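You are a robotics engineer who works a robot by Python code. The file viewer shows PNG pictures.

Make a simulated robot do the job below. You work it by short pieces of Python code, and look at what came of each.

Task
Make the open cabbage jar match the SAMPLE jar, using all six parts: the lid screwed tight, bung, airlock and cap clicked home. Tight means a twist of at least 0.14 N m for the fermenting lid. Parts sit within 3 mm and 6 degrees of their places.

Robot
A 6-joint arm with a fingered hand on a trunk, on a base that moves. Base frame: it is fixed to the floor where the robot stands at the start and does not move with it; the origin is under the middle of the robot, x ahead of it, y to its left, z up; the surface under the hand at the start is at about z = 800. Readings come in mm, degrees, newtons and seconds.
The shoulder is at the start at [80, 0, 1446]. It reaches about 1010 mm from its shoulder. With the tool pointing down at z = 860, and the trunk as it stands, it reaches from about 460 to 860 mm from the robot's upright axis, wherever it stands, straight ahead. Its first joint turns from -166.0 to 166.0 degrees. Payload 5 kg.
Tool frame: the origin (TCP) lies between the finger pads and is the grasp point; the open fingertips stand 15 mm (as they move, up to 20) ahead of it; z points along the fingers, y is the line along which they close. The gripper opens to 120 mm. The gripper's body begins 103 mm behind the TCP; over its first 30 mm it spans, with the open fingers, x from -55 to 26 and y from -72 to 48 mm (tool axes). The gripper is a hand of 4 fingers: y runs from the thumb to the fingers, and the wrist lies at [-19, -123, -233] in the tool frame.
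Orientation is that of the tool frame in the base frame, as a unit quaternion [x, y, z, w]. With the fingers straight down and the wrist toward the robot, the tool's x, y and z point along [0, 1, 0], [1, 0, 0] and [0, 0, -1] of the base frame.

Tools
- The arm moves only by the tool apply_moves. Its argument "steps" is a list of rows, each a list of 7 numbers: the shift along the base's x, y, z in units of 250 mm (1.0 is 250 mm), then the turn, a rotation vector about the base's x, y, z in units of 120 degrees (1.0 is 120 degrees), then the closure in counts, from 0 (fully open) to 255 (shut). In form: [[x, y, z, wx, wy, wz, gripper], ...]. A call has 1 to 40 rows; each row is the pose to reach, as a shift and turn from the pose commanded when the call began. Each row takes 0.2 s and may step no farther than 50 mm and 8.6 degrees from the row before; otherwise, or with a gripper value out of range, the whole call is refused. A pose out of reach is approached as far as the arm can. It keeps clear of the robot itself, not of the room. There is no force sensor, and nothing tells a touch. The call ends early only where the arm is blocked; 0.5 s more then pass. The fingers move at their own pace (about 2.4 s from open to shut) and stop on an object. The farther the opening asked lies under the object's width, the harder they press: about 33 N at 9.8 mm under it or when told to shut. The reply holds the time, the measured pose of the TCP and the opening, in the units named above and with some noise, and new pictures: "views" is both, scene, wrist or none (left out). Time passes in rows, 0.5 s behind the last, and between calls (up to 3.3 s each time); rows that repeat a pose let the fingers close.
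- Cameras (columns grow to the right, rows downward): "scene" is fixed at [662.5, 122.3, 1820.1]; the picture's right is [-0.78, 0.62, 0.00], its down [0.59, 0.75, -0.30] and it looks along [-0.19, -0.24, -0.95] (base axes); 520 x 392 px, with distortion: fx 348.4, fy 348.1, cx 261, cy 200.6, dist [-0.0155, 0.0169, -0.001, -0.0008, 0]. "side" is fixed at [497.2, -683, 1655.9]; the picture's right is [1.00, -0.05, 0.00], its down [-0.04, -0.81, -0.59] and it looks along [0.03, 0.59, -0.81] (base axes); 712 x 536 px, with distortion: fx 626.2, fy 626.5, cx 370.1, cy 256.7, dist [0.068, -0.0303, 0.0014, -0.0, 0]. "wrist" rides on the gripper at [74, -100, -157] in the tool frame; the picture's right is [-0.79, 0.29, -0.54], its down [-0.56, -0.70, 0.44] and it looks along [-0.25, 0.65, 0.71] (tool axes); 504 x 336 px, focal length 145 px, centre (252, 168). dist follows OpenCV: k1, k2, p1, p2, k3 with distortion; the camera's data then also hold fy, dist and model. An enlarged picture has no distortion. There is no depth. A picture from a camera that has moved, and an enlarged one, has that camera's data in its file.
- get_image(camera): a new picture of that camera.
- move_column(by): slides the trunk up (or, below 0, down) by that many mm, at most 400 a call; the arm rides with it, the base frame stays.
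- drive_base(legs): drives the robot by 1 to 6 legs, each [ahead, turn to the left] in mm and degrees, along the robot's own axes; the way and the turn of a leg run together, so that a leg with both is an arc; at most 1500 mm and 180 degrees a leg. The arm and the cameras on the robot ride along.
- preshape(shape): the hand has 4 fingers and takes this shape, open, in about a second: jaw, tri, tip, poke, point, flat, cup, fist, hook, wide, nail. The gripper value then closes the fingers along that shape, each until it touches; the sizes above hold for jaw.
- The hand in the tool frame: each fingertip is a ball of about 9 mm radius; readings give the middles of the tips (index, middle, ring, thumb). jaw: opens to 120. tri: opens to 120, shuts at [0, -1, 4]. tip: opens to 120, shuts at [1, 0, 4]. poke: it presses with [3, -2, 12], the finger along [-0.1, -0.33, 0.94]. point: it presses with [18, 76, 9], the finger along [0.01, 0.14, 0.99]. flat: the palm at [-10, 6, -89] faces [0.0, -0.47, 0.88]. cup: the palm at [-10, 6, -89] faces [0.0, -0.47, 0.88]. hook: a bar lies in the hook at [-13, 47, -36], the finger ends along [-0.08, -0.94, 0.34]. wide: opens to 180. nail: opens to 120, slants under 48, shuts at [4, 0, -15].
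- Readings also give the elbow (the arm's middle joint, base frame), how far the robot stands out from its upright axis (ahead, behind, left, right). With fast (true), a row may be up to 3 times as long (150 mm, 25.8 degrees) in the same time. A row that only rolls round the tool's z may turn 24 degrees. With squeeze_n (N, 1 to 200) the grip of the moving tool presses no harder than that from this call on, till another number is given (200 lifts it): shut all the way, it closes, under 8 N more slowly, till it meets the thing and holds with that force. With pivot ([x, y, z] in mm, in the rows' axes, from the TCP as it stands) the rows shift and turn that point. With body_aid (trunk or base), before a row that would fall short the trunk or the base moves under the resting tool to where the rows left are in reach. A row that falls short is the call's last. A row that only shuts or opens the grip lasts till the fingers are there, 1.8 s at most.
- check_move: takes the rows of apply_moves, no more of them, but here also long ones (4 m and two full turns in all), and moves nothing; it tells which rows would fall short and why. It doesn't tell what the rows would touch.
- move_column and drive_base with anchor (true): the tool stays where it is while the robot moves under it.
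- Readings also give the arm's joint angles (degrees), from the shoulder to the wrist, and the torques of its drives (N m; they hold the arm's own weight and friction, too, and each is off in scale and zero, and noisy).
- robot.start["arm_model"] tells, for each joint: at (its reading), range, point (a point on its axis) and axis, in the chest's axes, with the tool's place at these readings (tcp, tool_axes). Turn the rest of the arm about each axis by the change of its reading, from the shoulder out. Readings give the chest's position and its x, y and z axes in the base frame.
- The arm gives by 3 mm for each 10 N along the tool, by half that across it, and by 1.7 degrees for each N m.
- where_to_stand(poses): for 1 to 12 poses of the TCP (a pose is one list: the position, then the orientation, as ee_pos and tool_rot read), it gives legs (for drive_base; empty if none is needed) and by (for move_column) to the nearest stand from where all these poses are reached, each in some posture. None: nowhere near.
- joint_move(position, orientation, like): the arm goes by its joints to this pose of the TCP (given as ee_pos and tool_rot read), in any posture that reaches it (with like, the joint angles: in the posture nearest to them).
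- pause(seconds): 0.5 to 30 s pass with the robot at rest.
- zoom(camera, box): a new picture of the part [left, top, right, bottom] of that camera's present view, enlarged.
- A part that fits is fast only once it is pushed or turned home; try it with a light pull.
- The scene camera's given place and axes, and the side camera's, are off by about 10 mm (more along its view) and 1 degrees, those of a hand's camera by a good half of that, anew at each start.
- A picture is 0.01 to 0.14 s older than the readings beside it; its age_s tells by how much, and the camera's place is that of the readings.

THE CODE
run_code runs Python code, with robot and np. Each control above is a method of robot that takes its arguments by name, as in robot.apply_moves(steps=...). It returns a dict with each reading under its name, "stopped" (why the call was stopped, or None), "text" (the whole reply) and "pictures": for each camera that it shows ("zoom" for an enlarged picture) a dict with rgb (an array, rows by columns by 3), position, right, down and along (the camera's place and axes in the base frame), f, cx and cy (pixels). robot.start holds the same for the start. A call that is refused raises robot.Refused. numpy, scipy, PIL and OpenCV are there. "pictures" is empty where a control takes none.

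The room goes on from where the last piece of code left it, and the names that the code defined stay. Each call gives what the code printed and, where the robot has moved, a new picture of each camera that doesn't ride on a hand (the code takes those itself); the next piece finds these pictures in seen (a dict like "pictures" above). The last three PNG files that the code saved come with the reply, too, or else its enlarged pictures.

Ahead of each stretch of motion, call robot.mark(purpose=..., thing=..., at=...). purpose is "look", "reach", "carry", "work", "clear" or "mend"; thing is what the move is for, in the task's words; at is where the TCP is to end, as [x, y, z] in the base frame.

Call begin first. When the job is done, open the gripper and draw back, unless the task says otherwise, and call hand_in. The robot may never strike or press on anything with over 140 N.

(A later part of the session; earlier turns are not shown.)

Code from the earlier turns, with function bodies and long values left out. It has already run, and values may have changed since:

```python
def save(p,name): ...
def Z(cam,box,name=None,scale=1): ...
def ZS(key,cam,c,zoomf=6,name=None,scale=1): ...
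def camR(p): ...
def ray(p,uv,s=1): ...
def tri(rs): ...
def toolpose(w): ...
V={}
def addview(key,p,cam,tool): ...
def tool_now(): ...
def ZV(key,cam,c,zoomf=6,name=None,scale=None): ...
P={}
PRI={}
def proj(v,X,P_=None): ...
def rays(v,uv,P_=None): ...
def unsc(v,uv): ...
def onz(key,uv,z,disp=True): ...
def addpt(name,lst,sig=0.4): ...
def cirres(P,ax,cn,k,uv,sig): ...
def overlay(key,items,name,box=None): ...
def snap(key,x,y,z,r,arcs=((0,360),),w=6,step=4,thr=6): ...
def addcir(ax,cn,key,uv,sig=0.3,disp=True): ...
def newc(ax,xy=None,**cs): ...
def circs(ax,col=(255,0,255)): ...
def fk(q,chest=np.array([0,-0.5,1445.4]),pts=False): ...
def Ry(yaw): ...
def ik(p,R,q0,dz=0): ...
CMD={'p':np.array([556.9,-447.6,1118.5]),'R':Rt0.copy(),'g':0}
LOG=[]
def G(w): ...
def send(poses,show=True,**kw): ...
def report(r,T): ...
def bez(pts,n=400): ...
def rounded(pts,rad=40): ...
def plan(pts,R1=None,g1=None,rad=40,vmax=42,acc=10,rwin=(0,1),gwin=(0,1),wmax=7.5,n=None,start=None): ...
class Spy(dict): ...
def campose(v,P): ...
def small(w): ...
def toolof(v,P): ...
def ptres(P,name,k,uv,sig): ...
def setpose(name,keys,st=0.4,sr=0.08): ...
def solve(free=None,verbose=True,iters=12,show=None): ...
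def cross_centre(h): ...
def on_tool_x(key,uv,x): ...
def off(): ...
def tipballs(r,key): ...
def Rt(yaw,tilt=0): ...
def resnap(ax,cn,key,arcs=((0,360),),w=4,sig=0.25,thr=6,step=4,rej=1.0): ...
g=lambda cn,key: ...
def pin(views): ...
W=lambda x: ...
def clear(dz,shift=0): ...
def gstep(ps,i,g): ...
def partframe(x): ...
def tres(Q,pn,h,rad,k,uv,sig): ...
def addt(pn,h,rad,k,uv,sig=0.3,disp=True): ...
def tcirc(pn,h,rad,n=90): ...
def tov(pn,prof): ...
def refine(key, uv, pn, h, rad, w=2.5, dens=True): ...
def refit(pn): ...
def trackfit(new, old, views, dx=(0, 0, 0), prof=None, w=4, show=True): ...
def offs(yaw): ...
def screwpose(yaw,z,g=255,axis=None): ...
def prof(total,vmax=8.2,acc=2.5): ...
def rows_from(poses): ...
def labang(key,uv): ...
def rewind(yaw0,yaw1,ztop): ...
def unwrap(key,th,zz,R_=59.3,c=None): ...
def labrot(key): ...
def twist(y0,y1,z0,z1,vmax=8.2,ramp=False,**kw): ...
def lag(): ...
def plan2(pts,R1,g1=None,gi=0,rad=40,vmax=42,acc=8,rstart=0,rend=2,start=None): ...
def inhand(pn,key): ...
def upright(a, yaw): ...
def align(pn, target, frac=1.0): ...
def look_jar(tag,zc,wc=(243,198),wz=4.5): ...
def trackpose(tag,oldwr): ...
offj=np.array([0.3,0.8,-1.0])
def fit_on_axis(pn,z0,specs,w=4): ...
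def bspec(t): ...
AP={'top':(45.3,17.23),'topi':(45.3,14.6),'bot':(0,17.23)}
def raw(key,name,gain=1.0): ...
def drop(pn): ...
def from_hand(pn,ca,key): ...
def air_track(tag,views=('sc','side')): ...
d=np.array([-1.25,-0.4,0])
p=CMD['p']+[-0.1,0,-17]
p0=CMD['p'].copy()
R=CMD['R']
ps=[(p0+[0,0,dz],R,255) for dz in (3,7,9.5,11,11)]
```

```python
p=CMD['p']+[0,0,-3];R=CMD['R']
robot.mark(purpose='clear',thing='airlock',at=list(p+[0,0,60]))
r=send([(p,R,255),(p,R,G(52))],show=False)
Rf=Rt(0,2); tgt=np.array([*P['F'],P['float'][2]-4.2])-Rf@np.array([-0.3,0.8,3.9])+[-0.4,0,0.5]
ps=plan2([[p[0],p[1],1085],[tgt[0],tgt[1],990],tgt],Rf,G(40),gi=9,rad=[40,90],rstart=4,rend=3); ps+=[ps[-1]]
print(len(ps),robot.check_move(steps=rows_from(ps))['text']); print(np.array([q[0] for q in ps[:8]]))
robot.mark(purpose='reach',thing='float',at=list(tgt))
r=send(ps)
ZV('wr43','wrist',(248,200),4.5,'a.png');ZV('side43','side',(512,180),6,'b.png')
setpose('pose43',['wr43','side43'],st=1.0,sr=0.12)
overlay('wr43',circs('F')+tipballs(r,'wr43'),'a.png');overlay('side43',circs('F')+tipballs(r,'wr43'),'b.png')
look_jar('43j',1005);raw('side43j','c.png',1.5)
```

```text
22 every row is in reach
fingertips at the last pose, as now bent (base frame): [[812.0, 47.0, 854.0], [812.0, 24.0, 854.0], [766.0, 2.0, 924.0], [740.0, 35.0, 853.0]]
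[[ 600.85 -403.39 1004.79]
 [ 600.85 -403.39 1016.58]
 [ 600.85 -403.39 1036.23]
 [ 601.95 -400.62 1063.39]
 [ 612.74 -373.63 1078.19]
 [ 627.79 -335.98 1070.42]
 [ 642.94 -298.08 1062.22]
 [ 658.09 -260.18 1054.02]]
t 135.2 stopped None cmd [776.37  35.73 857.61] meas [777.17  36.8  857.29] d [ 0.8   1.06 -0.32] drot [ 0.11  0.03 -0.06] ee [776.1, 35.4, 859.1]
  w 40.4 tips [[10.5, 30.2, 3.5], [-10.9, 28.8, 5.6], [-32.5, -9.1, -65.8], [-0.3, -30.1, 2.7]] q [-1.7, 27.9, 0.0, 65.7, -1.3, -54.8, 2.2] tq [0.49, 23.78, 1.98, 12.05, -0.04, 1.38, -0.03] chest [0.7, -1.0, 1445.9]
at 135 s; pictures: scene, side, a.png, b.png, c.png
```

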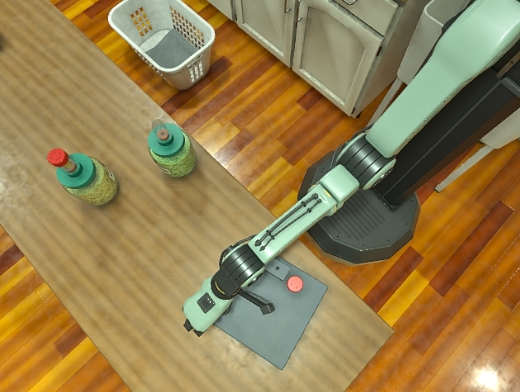

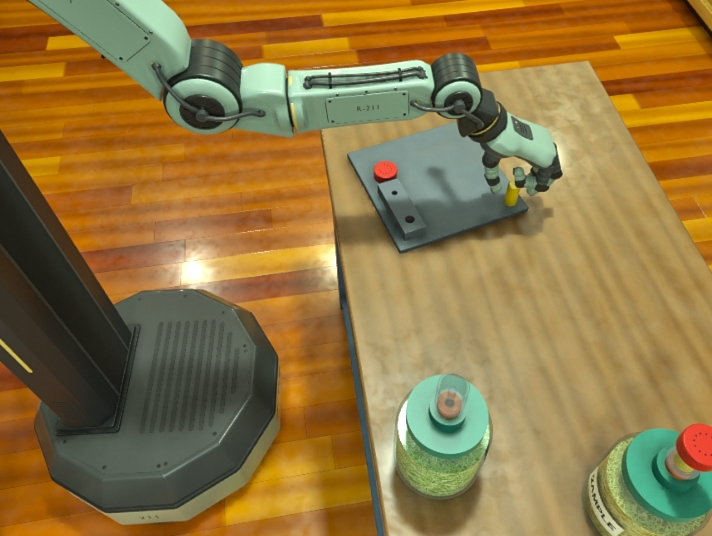

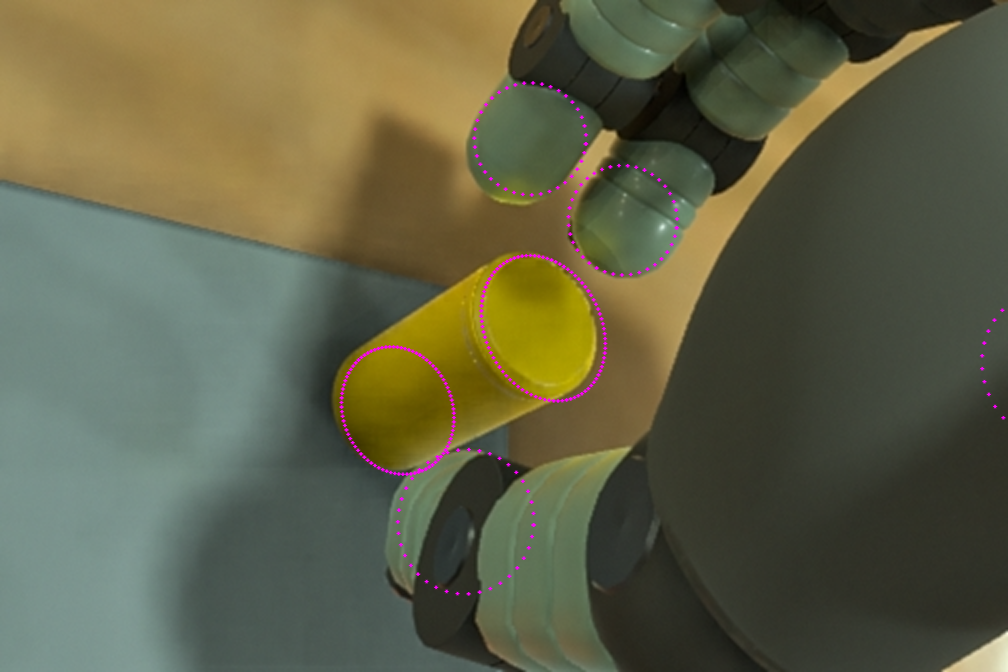

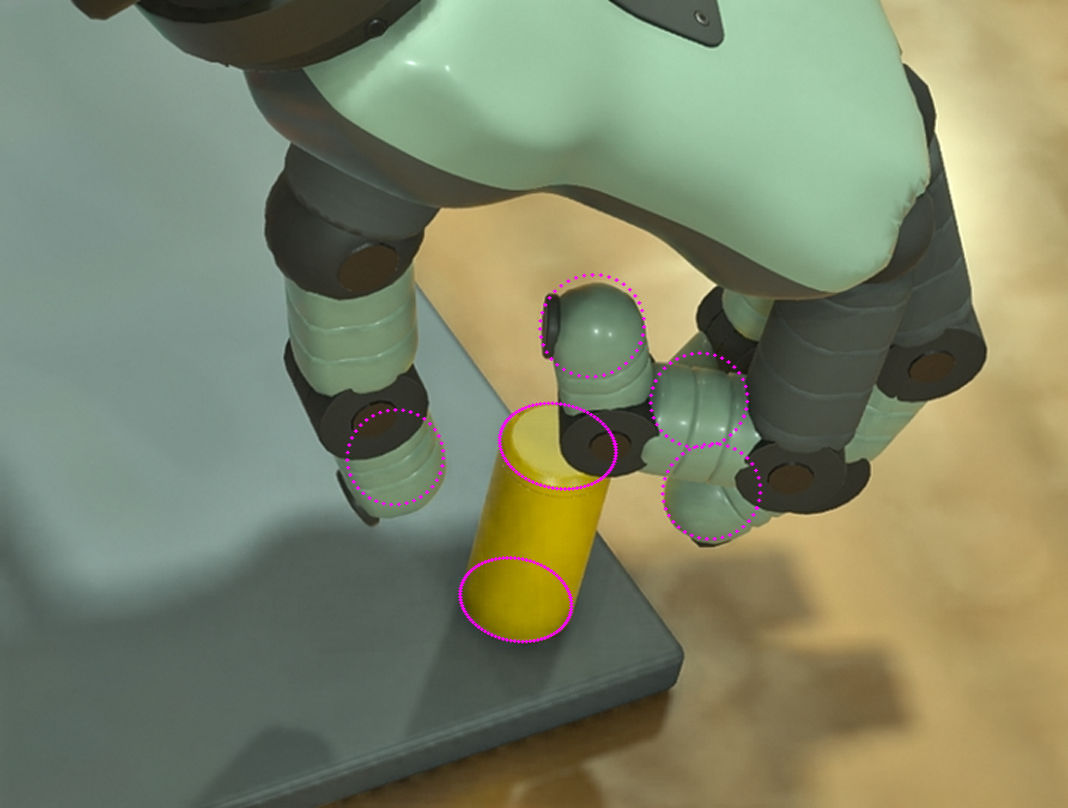

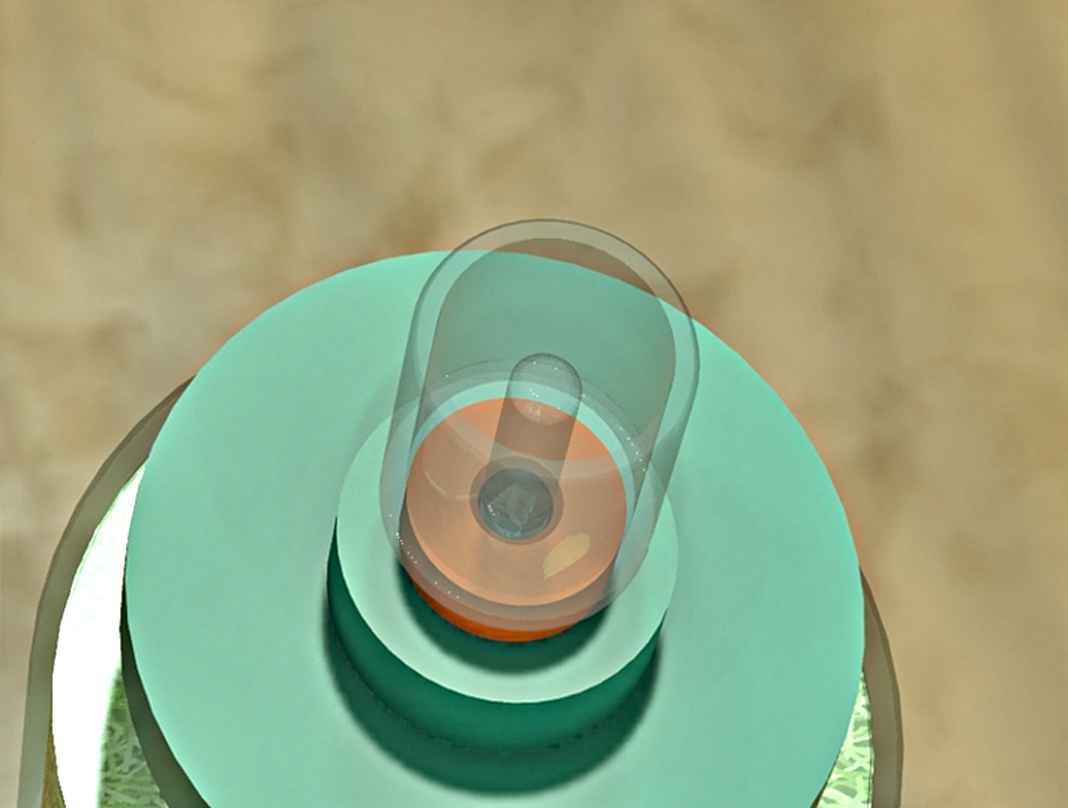

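```python
addcir('F','F.top','wr43',[(520,251),(597,335),(570,395)],0.4)
addcir('F','F.bot','wr43',[(333,400),(345,362),(350,448),(385,469)],0.3)
addpt('T_sC',[('side43',(702,18))],0.3)
addpt('float',[('wr43',(538,320))],0.4)
solve(free={'pose43'})
R,t=toolof(V['wr43'],P); print(t, R.T@(P['float']-t))
overlay('wr43',circs('F')+tipballs(r,'wr43'),'a.png')
P['AirF']=np.array([600.11,-403.9,977.8,0,0.])
for prof_ in ('top','topi'):
    for key in ('side43j','sc43j'):
        uv=snap(key,600.11,-403.9,977.8+45.8,AP[prof_][1],w=3,step=8,thr=2); addt('AirF',*AP[prof_],key,uv,disp=False)
PRI['AirF']=(P['AirF'].copy(),np.array([2,2,5,0.05,0.05]))
solve(free={'AirF'})
overlay('side43j',tov('AirF',AP.values()),'b.png');overlay('sc43j',tov('AirF',AP.values()),'c.png')
```

```text
cost 2.3 its 3 worst [(1.5, ('pri', 'pose43')), (1.0, ('cir', 'F.top', 'wr43')), (0.8, ('pt', 'float', 'wr43')), (0.6, ('cir', 'F.bot', 'wr43')), (0.5, ('pt', 'T_sC', 'side43'))]
pose43 [ 0.22 -1.36  0.28 -0.02  0.07  0.01] +- [0.22 0.17 0.36 0.11 0.09 0.12]
[777.39  35.44 857.57] [-0.05  0.36  0.15]
cost 6.5 its 3 worst [(2.8, ('ex', 150)), (1.6, ('ex', 149)), (1.3, ('ex', 151)), (1.0, ('ex', 152)), (0.2, ('pri', 'AirF'))]
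AirF [ 600.1  -403.91  978.56    0.     -0.  ] +- [0.1  0.1  0.17 0.05 0.05]
at 135 s; pictures: a.png, b.png, c.png
```

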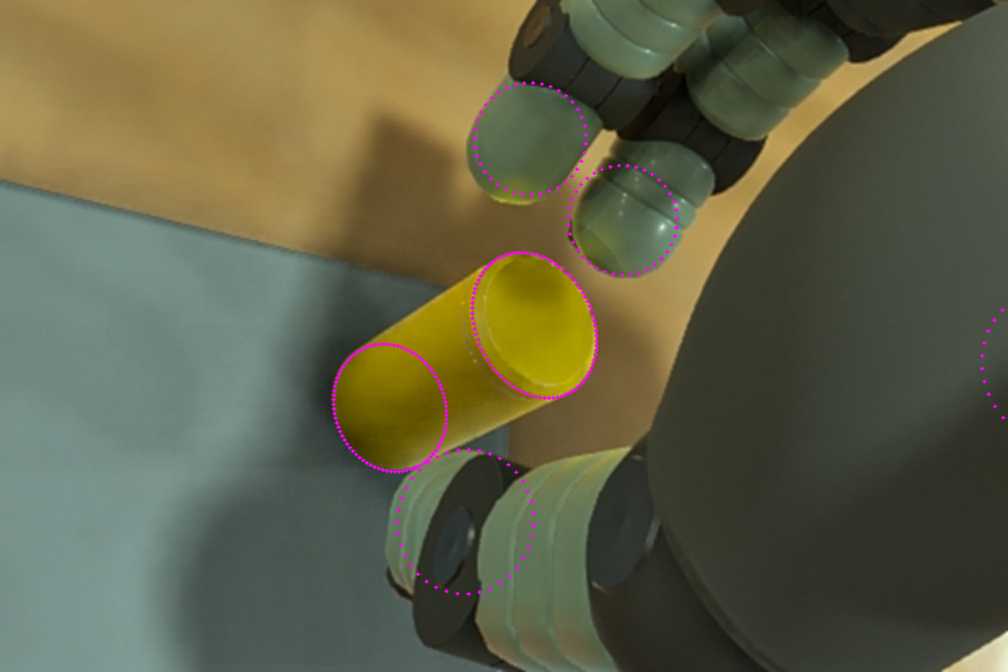

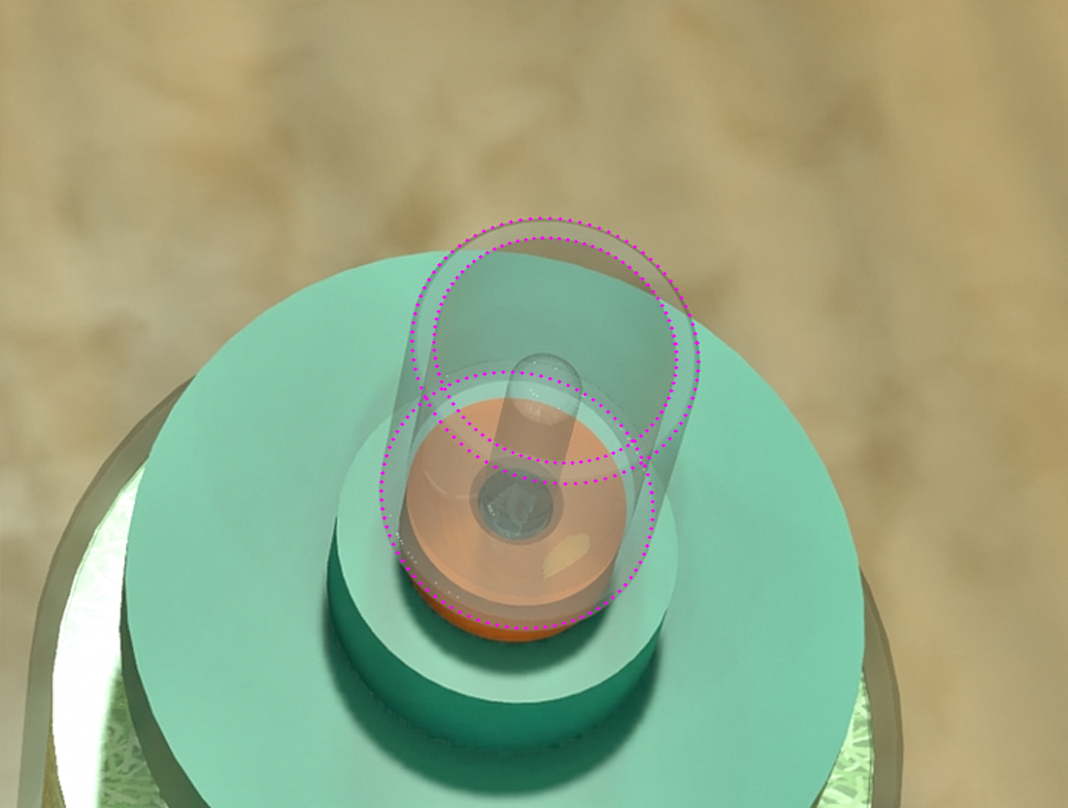

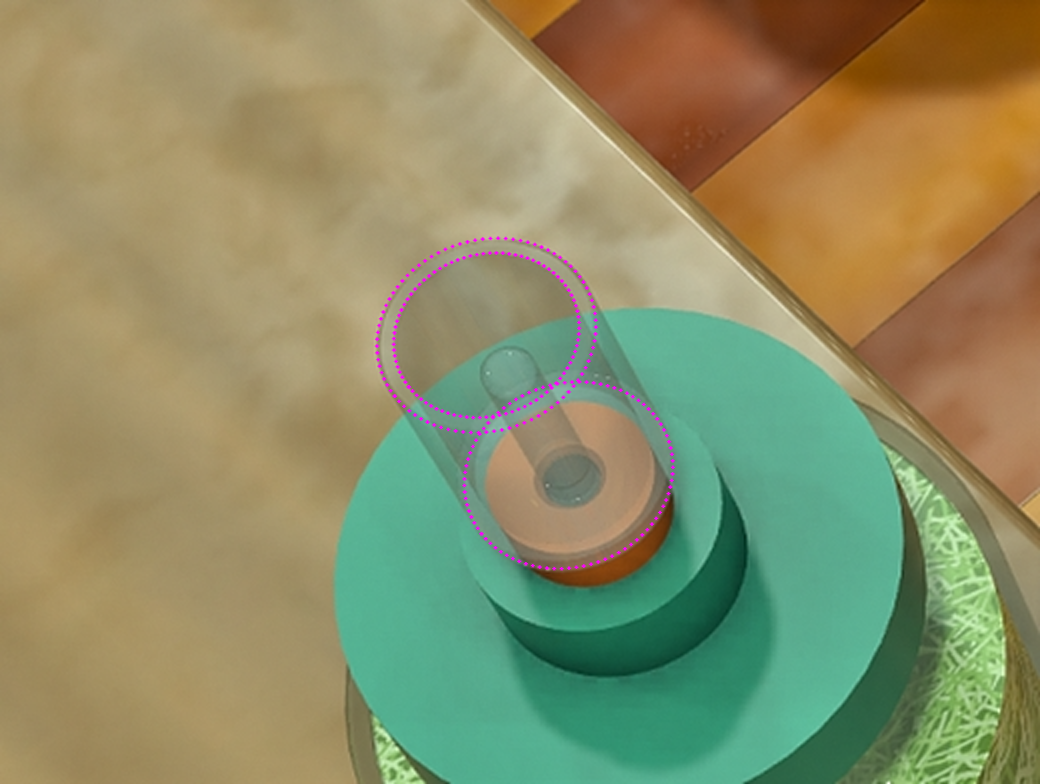

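```python
print(LOG[-1][1]['text'])
print([k for k in P if 'l' in k.lower()][:60])
print(list(V.keys())[-12:])
ZV('wrF0','wrist',(243,198),3,'a.png')
ZV('sideF0','side',(513,192),6,'b.png')
```

```text
t: 135.2
ee_pos: [776.1, 35.4, 859.1]
tool_rot: [0.707, 0.707, 0.011, 0.01]
grip_width: 40.4
shape: tri
fingertips: [[10.5, 30.2, 3.5], [-10.9, 28.8, 5.6], [-32.5, -9.1, -65.8], [-0.3, -30.1, 2.7]]
joint angles: [-1.7, 27.9, 0.0, 65.7, -1.3, -54.8, 2.2]
joint torques: [0.49, 23.78, 1.98, 12.05, -0.04, 1.38, -0.03]
elbow: [305.9, 7.1, 1104.8]
joints allow a turn about the tool's z of: [70.0, -60.0]
trunk travel left (down, up): [-725.0, 115.0]
robot x, y, heading: [-1.7, 2.8, -0.0]
stands out: [850.0, 296.0, 338.0, 338.0]
chest position: [0.7, -1.0, 1445.9]
chest axes: [[1.0, 0.0, -0.0001], [0.0, 1.0, 0.0], [0.0001, 0.0, 1.0]]
['float', 'lid', 'slab', 'slab2', 'L', 'L.top', 'L.bot', 'L.boss', 'L.ch', 'L.hole', 'S.fl', 'A.hole', 'Lid17', 'Lid18', 'Lid19', 'Lid20', 'Lid21', 'Lid22', 'LidF']
['wr40', 'sc41', 'side41', 'wr41', 'sc42', 'side42', 'wr42', 'wr43', 'side43', 'sc43j', 'side43j', 'wr43j']
at 135 s; pictures: a.png, b.png
```

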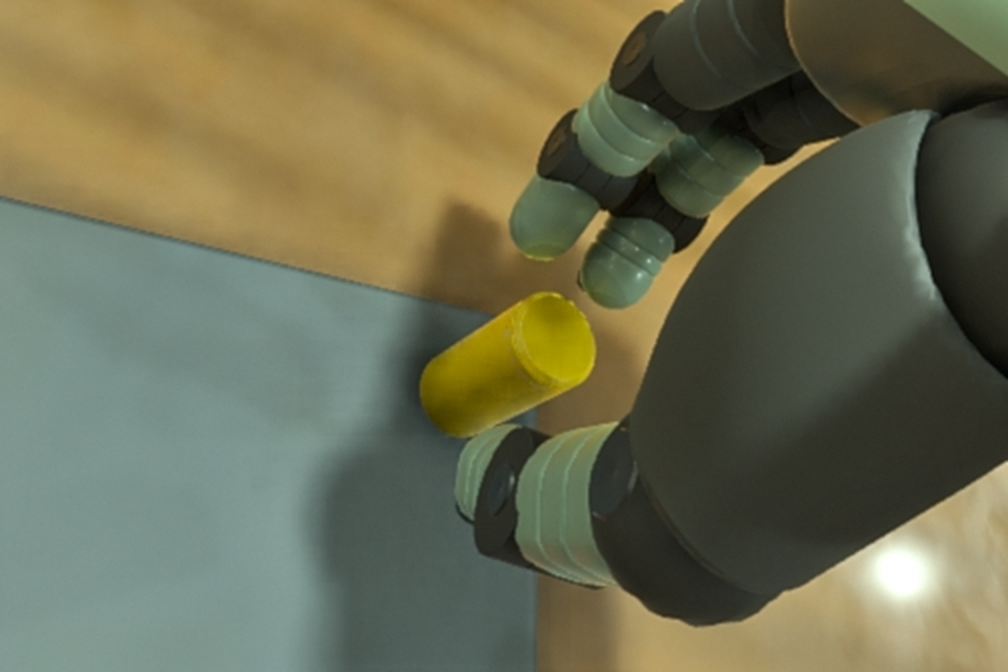

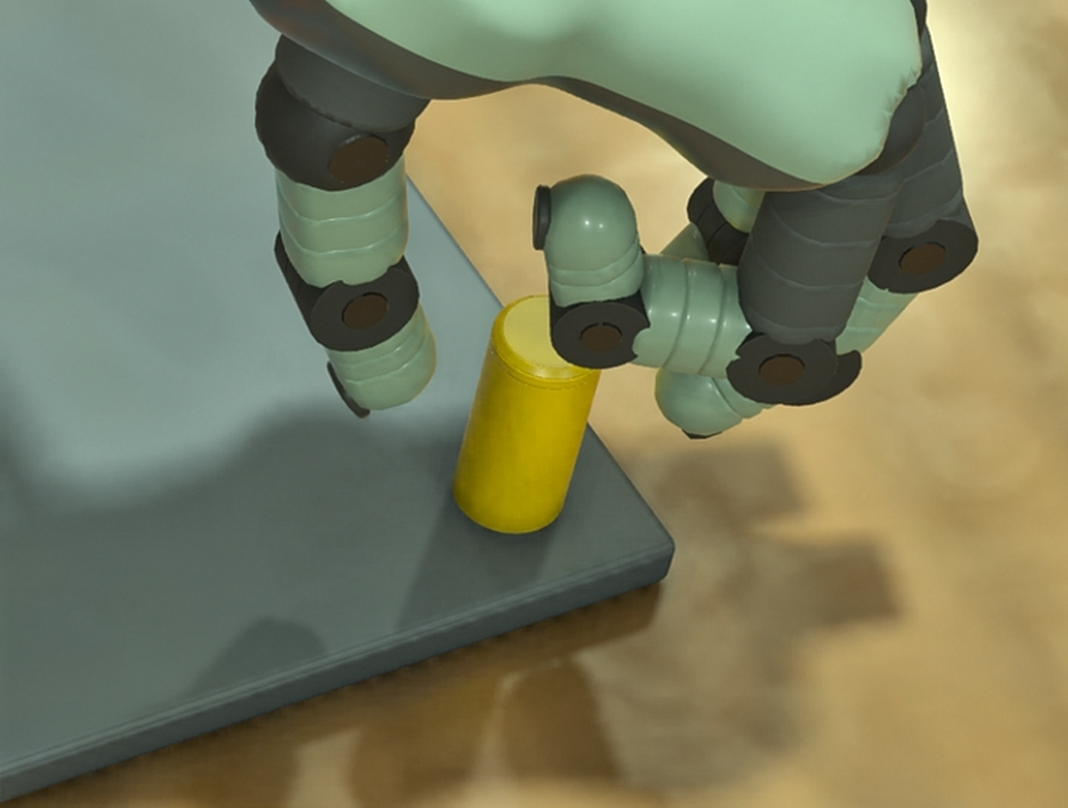

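```python
robot.mark(purpose='reach',thing='float',at=[776.4,35.7,857.6])
p,R=CMD['p'].copy(),CMD['R'].copy()
r=send([(p,R,G(28)),(p,R,255),(p,R,255),(p,R,255)],squeeze_n=6)
ZV('wr44','wrist',(243,198),3,'a.png')
ZV('side44','side',(513,192),6,'b.png')
```

```text
t 137.9 stopped None cmd [776.37  35.73 857.61] meas [777.26  36.22 859.36] d [0.89 0.49 1.75] drot [ 0.04  0.15 -0.05] ee [777.8, 36.0, 859.6]
  w 12.6 tips [[10.9, 14.9, 5.0], [-11.2, 15.0, 4.2], [-32.0, -7.0, -71.3], [-0.1, -18.9, 3.4]] q [-1.7, 27.9, 0.0, 65.8, -1.4, -54.8, 2.2] tq [0.33, 22.77, 1.77, 11.23, 0.05, 1.12, 0.02] chest [0.6, -1.0, 1445.9]
at 138 s; pictures: scene, side, a.png, b.png
```

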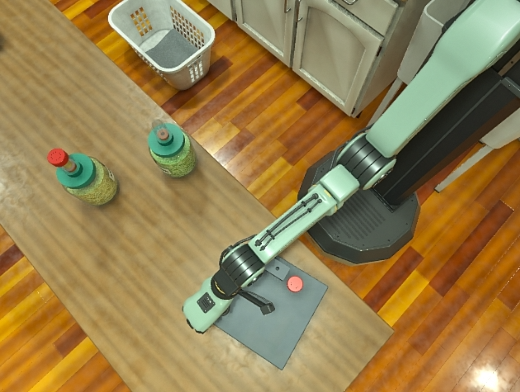

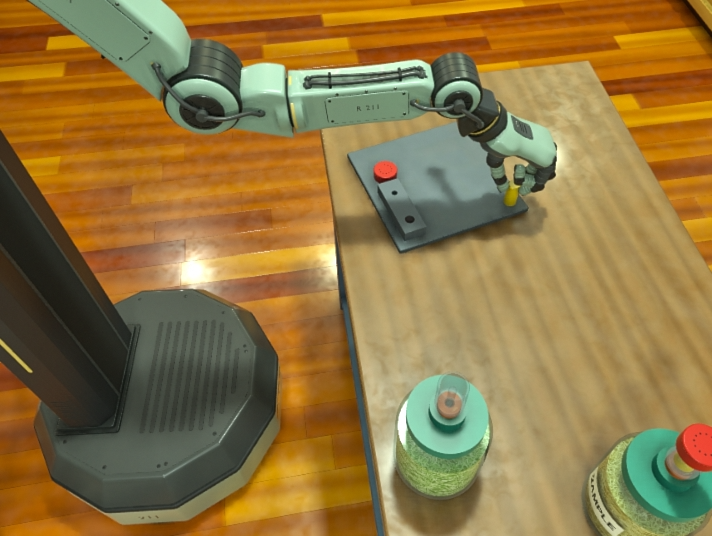

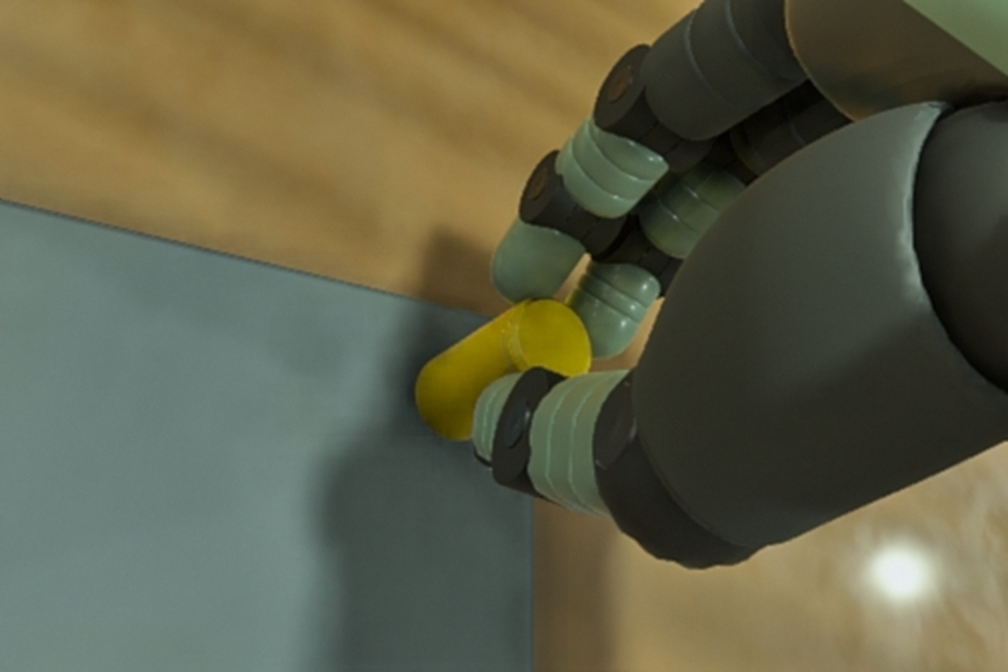

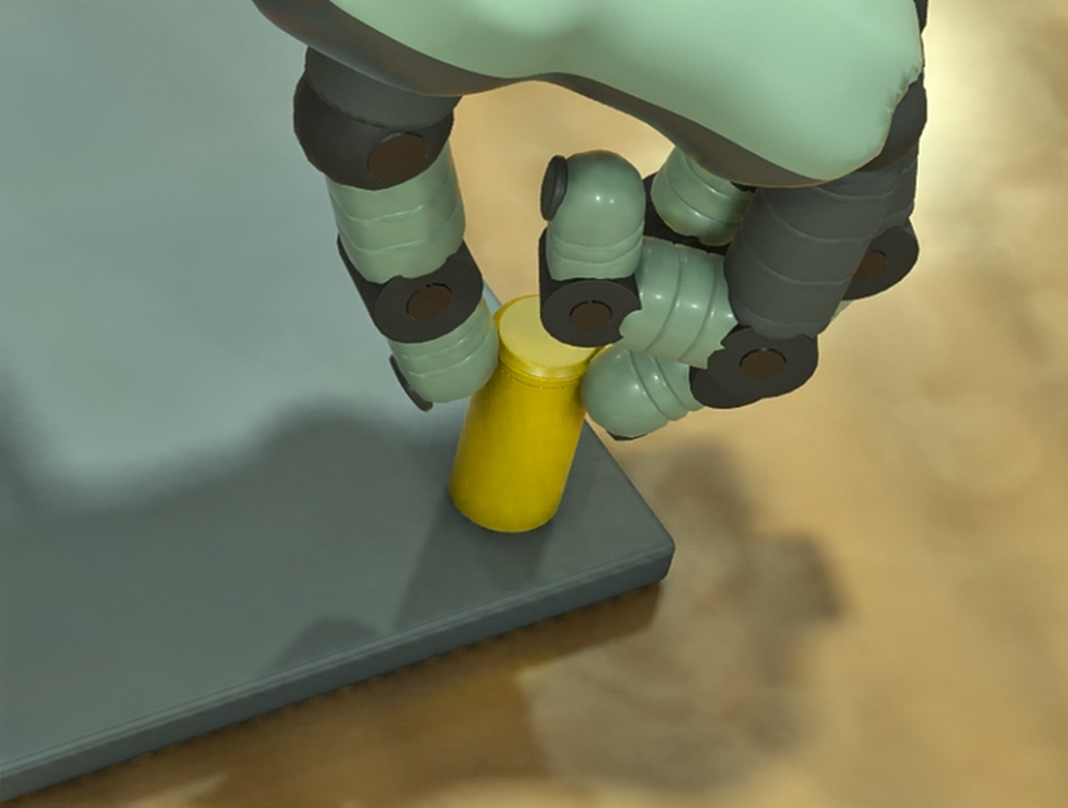

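```python
robot.mark(purpose='carry',thing='float',at=[600,-404,1080])
r=send(plan([CMD['p']+[0,0,40]],acc=6,vmax=20))
ZV('wr45','wrist',(243,198),4.5,'a.png')
ZV('side45','side',(516,180),6,'b.png')
```

```text
t 139.6 stopped None cmd [776.37  35.73 897.61] meas [776.38  36.57 896.6 ] d [ 0.01  0.83 -1.  ] drot [ 0.04  0.13 -0.07] ee [776.6, 36.4, 897.1]
  w 12.9 tips [[10.6, 14.8, 3.2], [-11.9, 13.3, 5.2], [-33.2, -6.4, -73.9], [-0.2, -17.9, 4.0]] q [-1.7, 27.9, 0.0, 72.3, -1.3, -61.3, 2.1] tq [0.49, 23.89, 1.6, 12.63, 0.06, 1.15, 0.0] chest [0.8, -1.0, 1445.9]
at 140 s; pictures: scene, side, a.png, b.png
```

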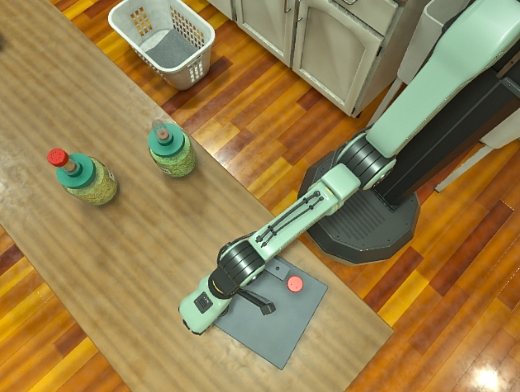

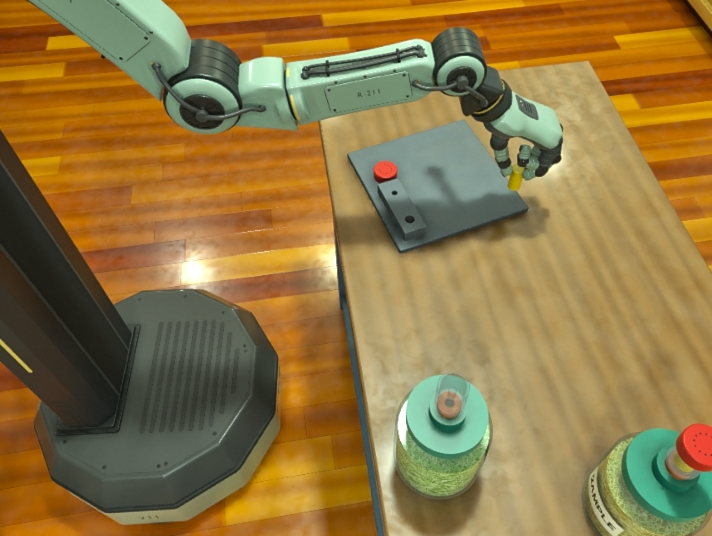

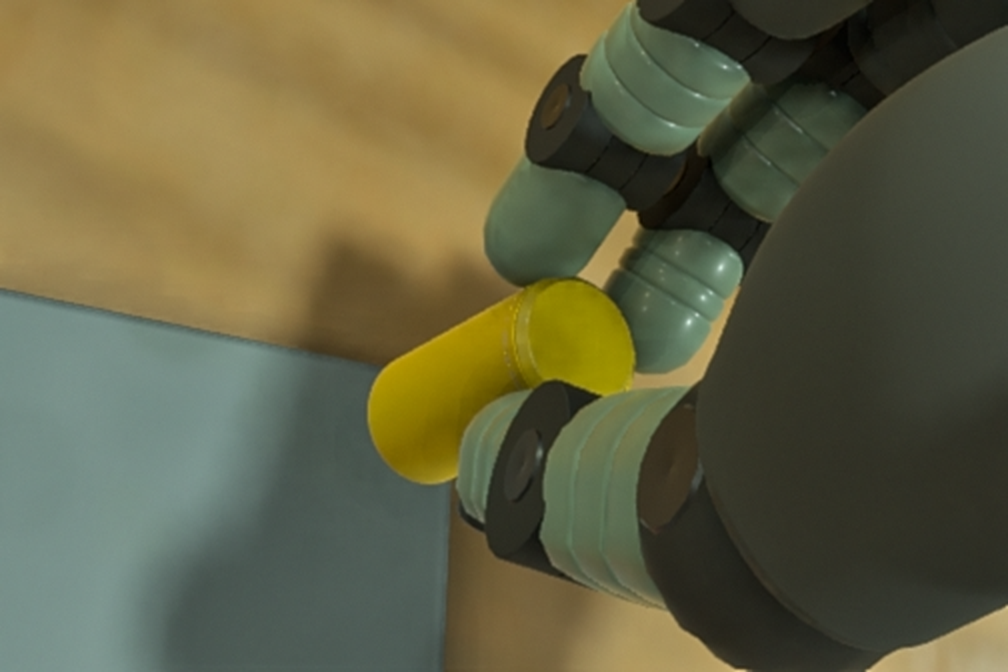

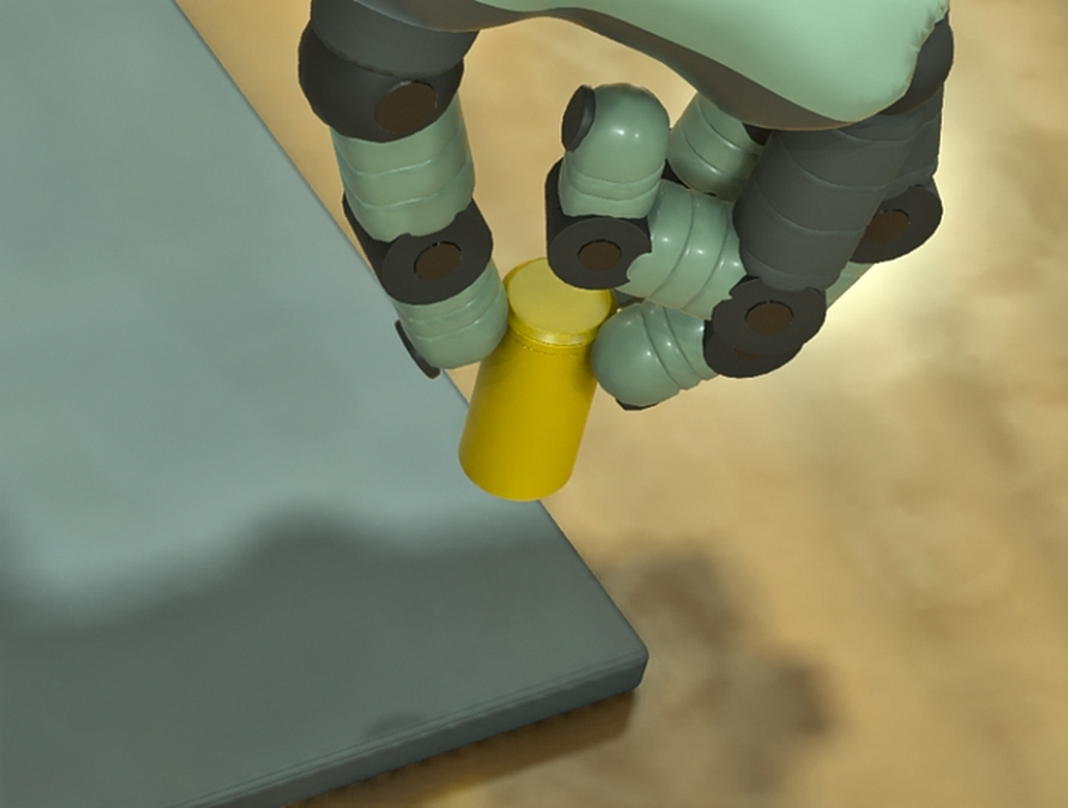

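```python
print(P['float'],P['S.fl'])
setpose('pose45',['wr45'],st=1.0,sr=0.12)
P['Fl45']=np.array([777.3,36.2,850.5,0,0.]); PRI['Fl45']=(P['Fl45'].copy(),np.array([3,3,3,4,4.]))
addt('Fl45',0,11,'wr45',[(369,405),(375,383),(368,425),(380,455),(400,475),(425,484),(448,481)])
addt('Fl45',45.8,9.9,'wr45',[(530,320),(540,293),(570,279),(605,293),(628,325),(635,360),(533,355)],0.5)
addt('Fl45',0,11,'side45',[(459,455),(470,480),(500,497),(530,499),(560,489),(574,470)])
addt('Fl45',45.8,9.9,'side45',[(508,292),(520,318),(555,332),(590,327),(610,308),(530,263)],0.5)
solve(free={'Fl45','pose45'})
refit('Fl45'); solve(free={'Fl45','pose45'})
FLP=[(0,11),(42.8,11),(45.8,9.9)]
overlay('wr45',tov('Fl45',FLP)+tipballs(r,'wr45'),'a.png'); overlay('side45',tov('Fl45',FLP),'b.png')
print(inhand('Fl45','wr45'))
```

```text
[777.75  35.39 857.44] [982.37  10.98]
cost 6.5 its 3 worst [(2.5, ('ex', 156)), (1.5, ('ex', 154)), (1.3, ('pri', 'pose45')), (1.1, ('ex', 155)), (0.9, ('pri', 'Fl45')), (0.8, ('ex', 153))]
pose45 [ 1.14 -0.11  0.56 -0.03 -0.01 -0.  ] +- [0.44 0.85 0.85 0.12 0.12 0.12]
Fl45 [778.23  38.06 850.59   2.19  -0.93] +- [0.31 0.69 0.78 0.39 0.4 ]
cost 4.5 its 3 worst [(1.7, ('ex', 156)), (1.7, ('ex', 154)), (1.2, ('pri', 'pose45')), (1.0, ('pri', 'Fl45')), (0.7, ('ex', 153)), (0.7, ('ex', 155))]
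pose45 [ 0.93  0.02  0.72 -0.03  0.   -0.  ] +- [0.44 0.85 0.85 0.12 0.12 0.12]
Fl45 [778.17  38.28 850.4    2.43  -0.68] +- [0.31 0.69 0.77 0.37 0.41]
(array([ 1.69, -0.67, 46.93]), array([-0.04,  0.02, -1.  ]))
at 140 s; pictures: a.png, b.png
```

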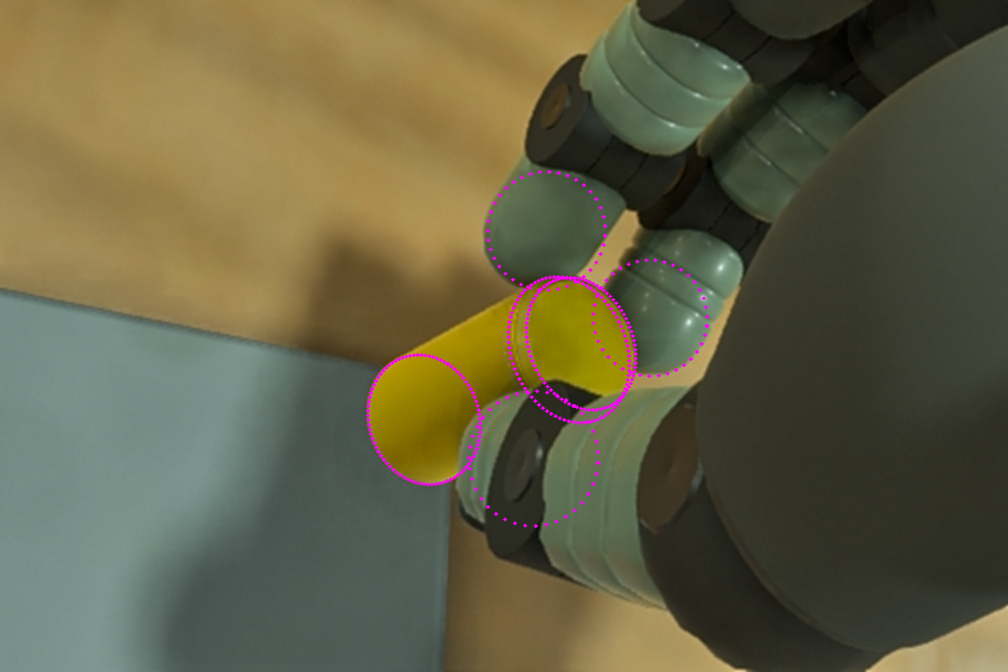

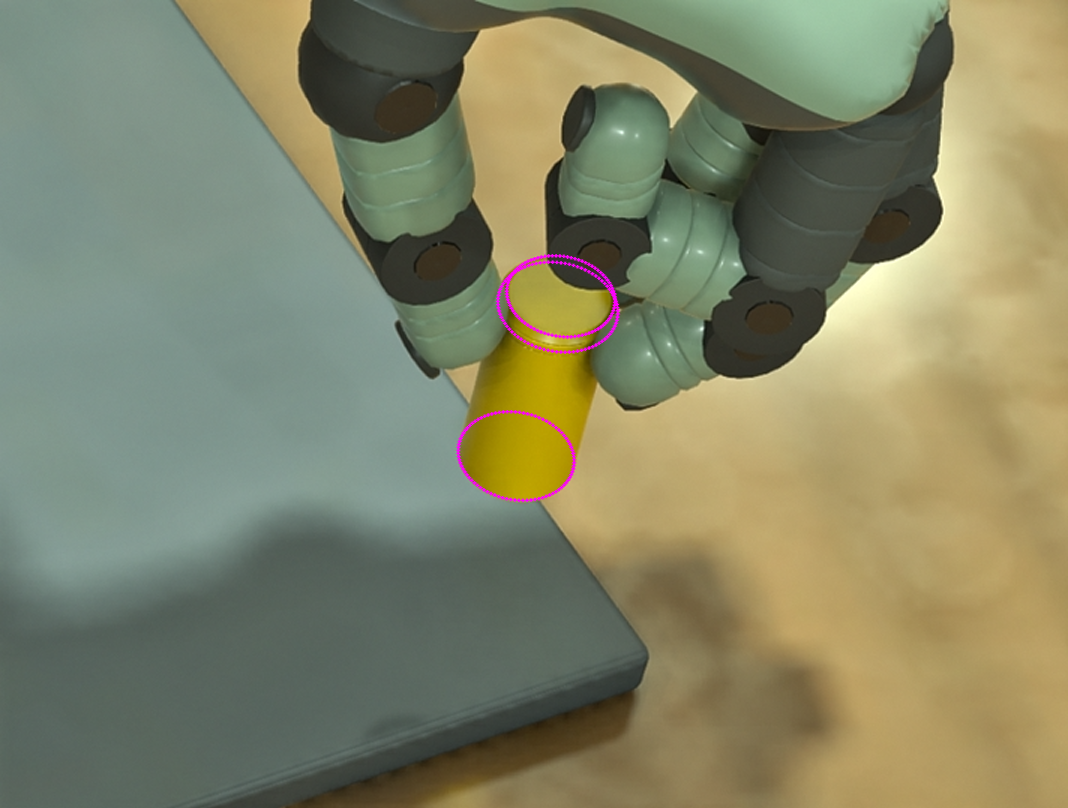

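```python
FH=inhand('Fl45','wr45')
R1=upright(FH[1],-20)
p1=np.array([600.1,-403.9,1033])-R1@FH[0]-offj
print(p1,R1)
pts=[CMD['p']+[0,0,70],[p1[0]+30,p1[1]+90,p1[2]+25],p1+[0,0,18],p1]
ps=plan2(pts,R1,rad=45,vmax=40,acc=8,rstart=1,rend=3)
for q in ps: print(q[0])
print(robot.check_move(steps=rows_from(ps))['text'])
```

```text
[ 599.61 -404.31 1080.96] [[ 0.34  0.94  0.01]
 [ 0.94 -0.34 -0.05]
 [-0.04  0.02 -1.  ]]
[776.37  35.73 901.27]
[776.37  35.73 912.27]
[776.23  35.4  930.6 ]
[773.5   28.9  955.09]
[764.5    7.42 977.81]
[750.79 -25.28 991.72]
[ 736.88  -58.46 1004.84]
[ 722.97  -91.64 1017.95]
[ 709.05 -124.83 1031.07]
[ 695.14 -158.01 1044.18]
[ 681.23 -191.2  1057.3 ]
[ 667.32 -224.38 1070.41]
[ 653.4  -257.56 1083.53]
[ 639.53 -291.01 1095.95]
[ 626.16 -326.03 1102.55]
[ 615.33 -357.17 1102.63]
[ 607.28 -381.31 1099.48]
[ 601.89 -397.48 1093.01]
[ 599.77 -403.84 1084.58]
[ 599.61 -404.31 1080.96]
every row is in reach
fingertips at the last pose, as now bent (base frame): [[618.0, -400.0, 1077.0], [609.0, -421.0, 1077.0], [582.0, -430.0, 1156.0], [583.0, -399.0, 1077.0]]
at 140 s; pictures: scene, side
```

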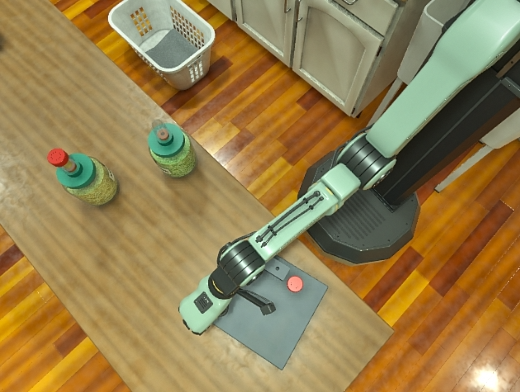

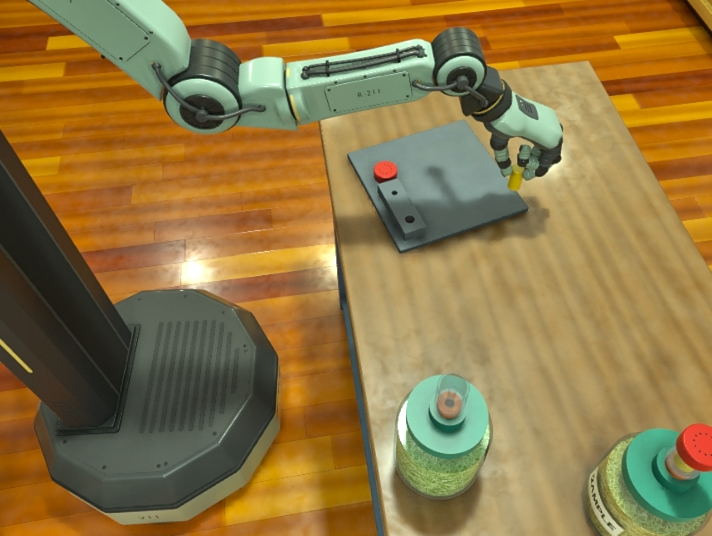

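```python
robot.mark(purpose='carry',thing='float',at=[float(x) for x in p1])
r=send(ps)
look_jar('46',1030,wc=(225,205),wz=4.5)
trackpose('46','wr38')
P['Fl46']=np.zeros(5); from_hand('Fl46',FH,'wr46'); PRI['Fl46']=(P['Fl46'].copy(),np.array([2,2,2,3,3.])); print(P['Fl46'])
RIM=[('cir',(600.1,-403.91,1023.9,17.23),(0,255,255)),('cir',(600.1,-403.91,1023.9,14.6),(0,255,255))]
for k,n in (('wr46','a.png'),('side46','b.png'),('sc46','c.png')): overlay(k,tov('Fl46',FLP)+RIM,n)
```

```text
t 143.9 stopped None cmd [ 599.61 -404.31 1080.96] meas [ 600.17 -404.44 1080.7 ] d [ 0.56 -0.13 -0.26] drot [-0.14  0.3   0.  ] ee [599.2, -404.7, 1081.9]
  w 11.8 tips [[10.8, 15.5, 5.4], [-11.9, 13.3, 5.2], [-32.8, -4.5, -77.9], [-0.2, -17.9, 4.0]] q [42.9, 33.2, 0.0, 96.2, 11.9, -92.8, -19.3] tq [-0.16, 24.4, 2.04, 10.09, 0.32, 1.22, -0.1] chest [0.7, -1.2, 1445.9]
cost 89.1 its 4 worst [(12.8, ('ex', 158)), (3.8, ('ex', 157)), (0.9, ('pri', 'pose46'))]
cost 1.7 its 2 worst [(1.4, ('ex', 157)), (1.0, ('pri', 'pose46')), (0.7, ('ex', 158))]
cost 1.6 its 2 worst [(1.4, ('ex', 157)), (1.0, ('pri', 'pose46')), (0.7, ('ex', 158))]
pose46 [ 0.18 -0.88  0.14 -0.03 -0.02 -0.  ] +- [0.33 0.32 0.72 0.12 0.12 0.12]
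[ 600.3  -405.84 1033.88   -0.17    0.28]
at 144 s; pictures: scene, side, a.png, b.png, c.png
```

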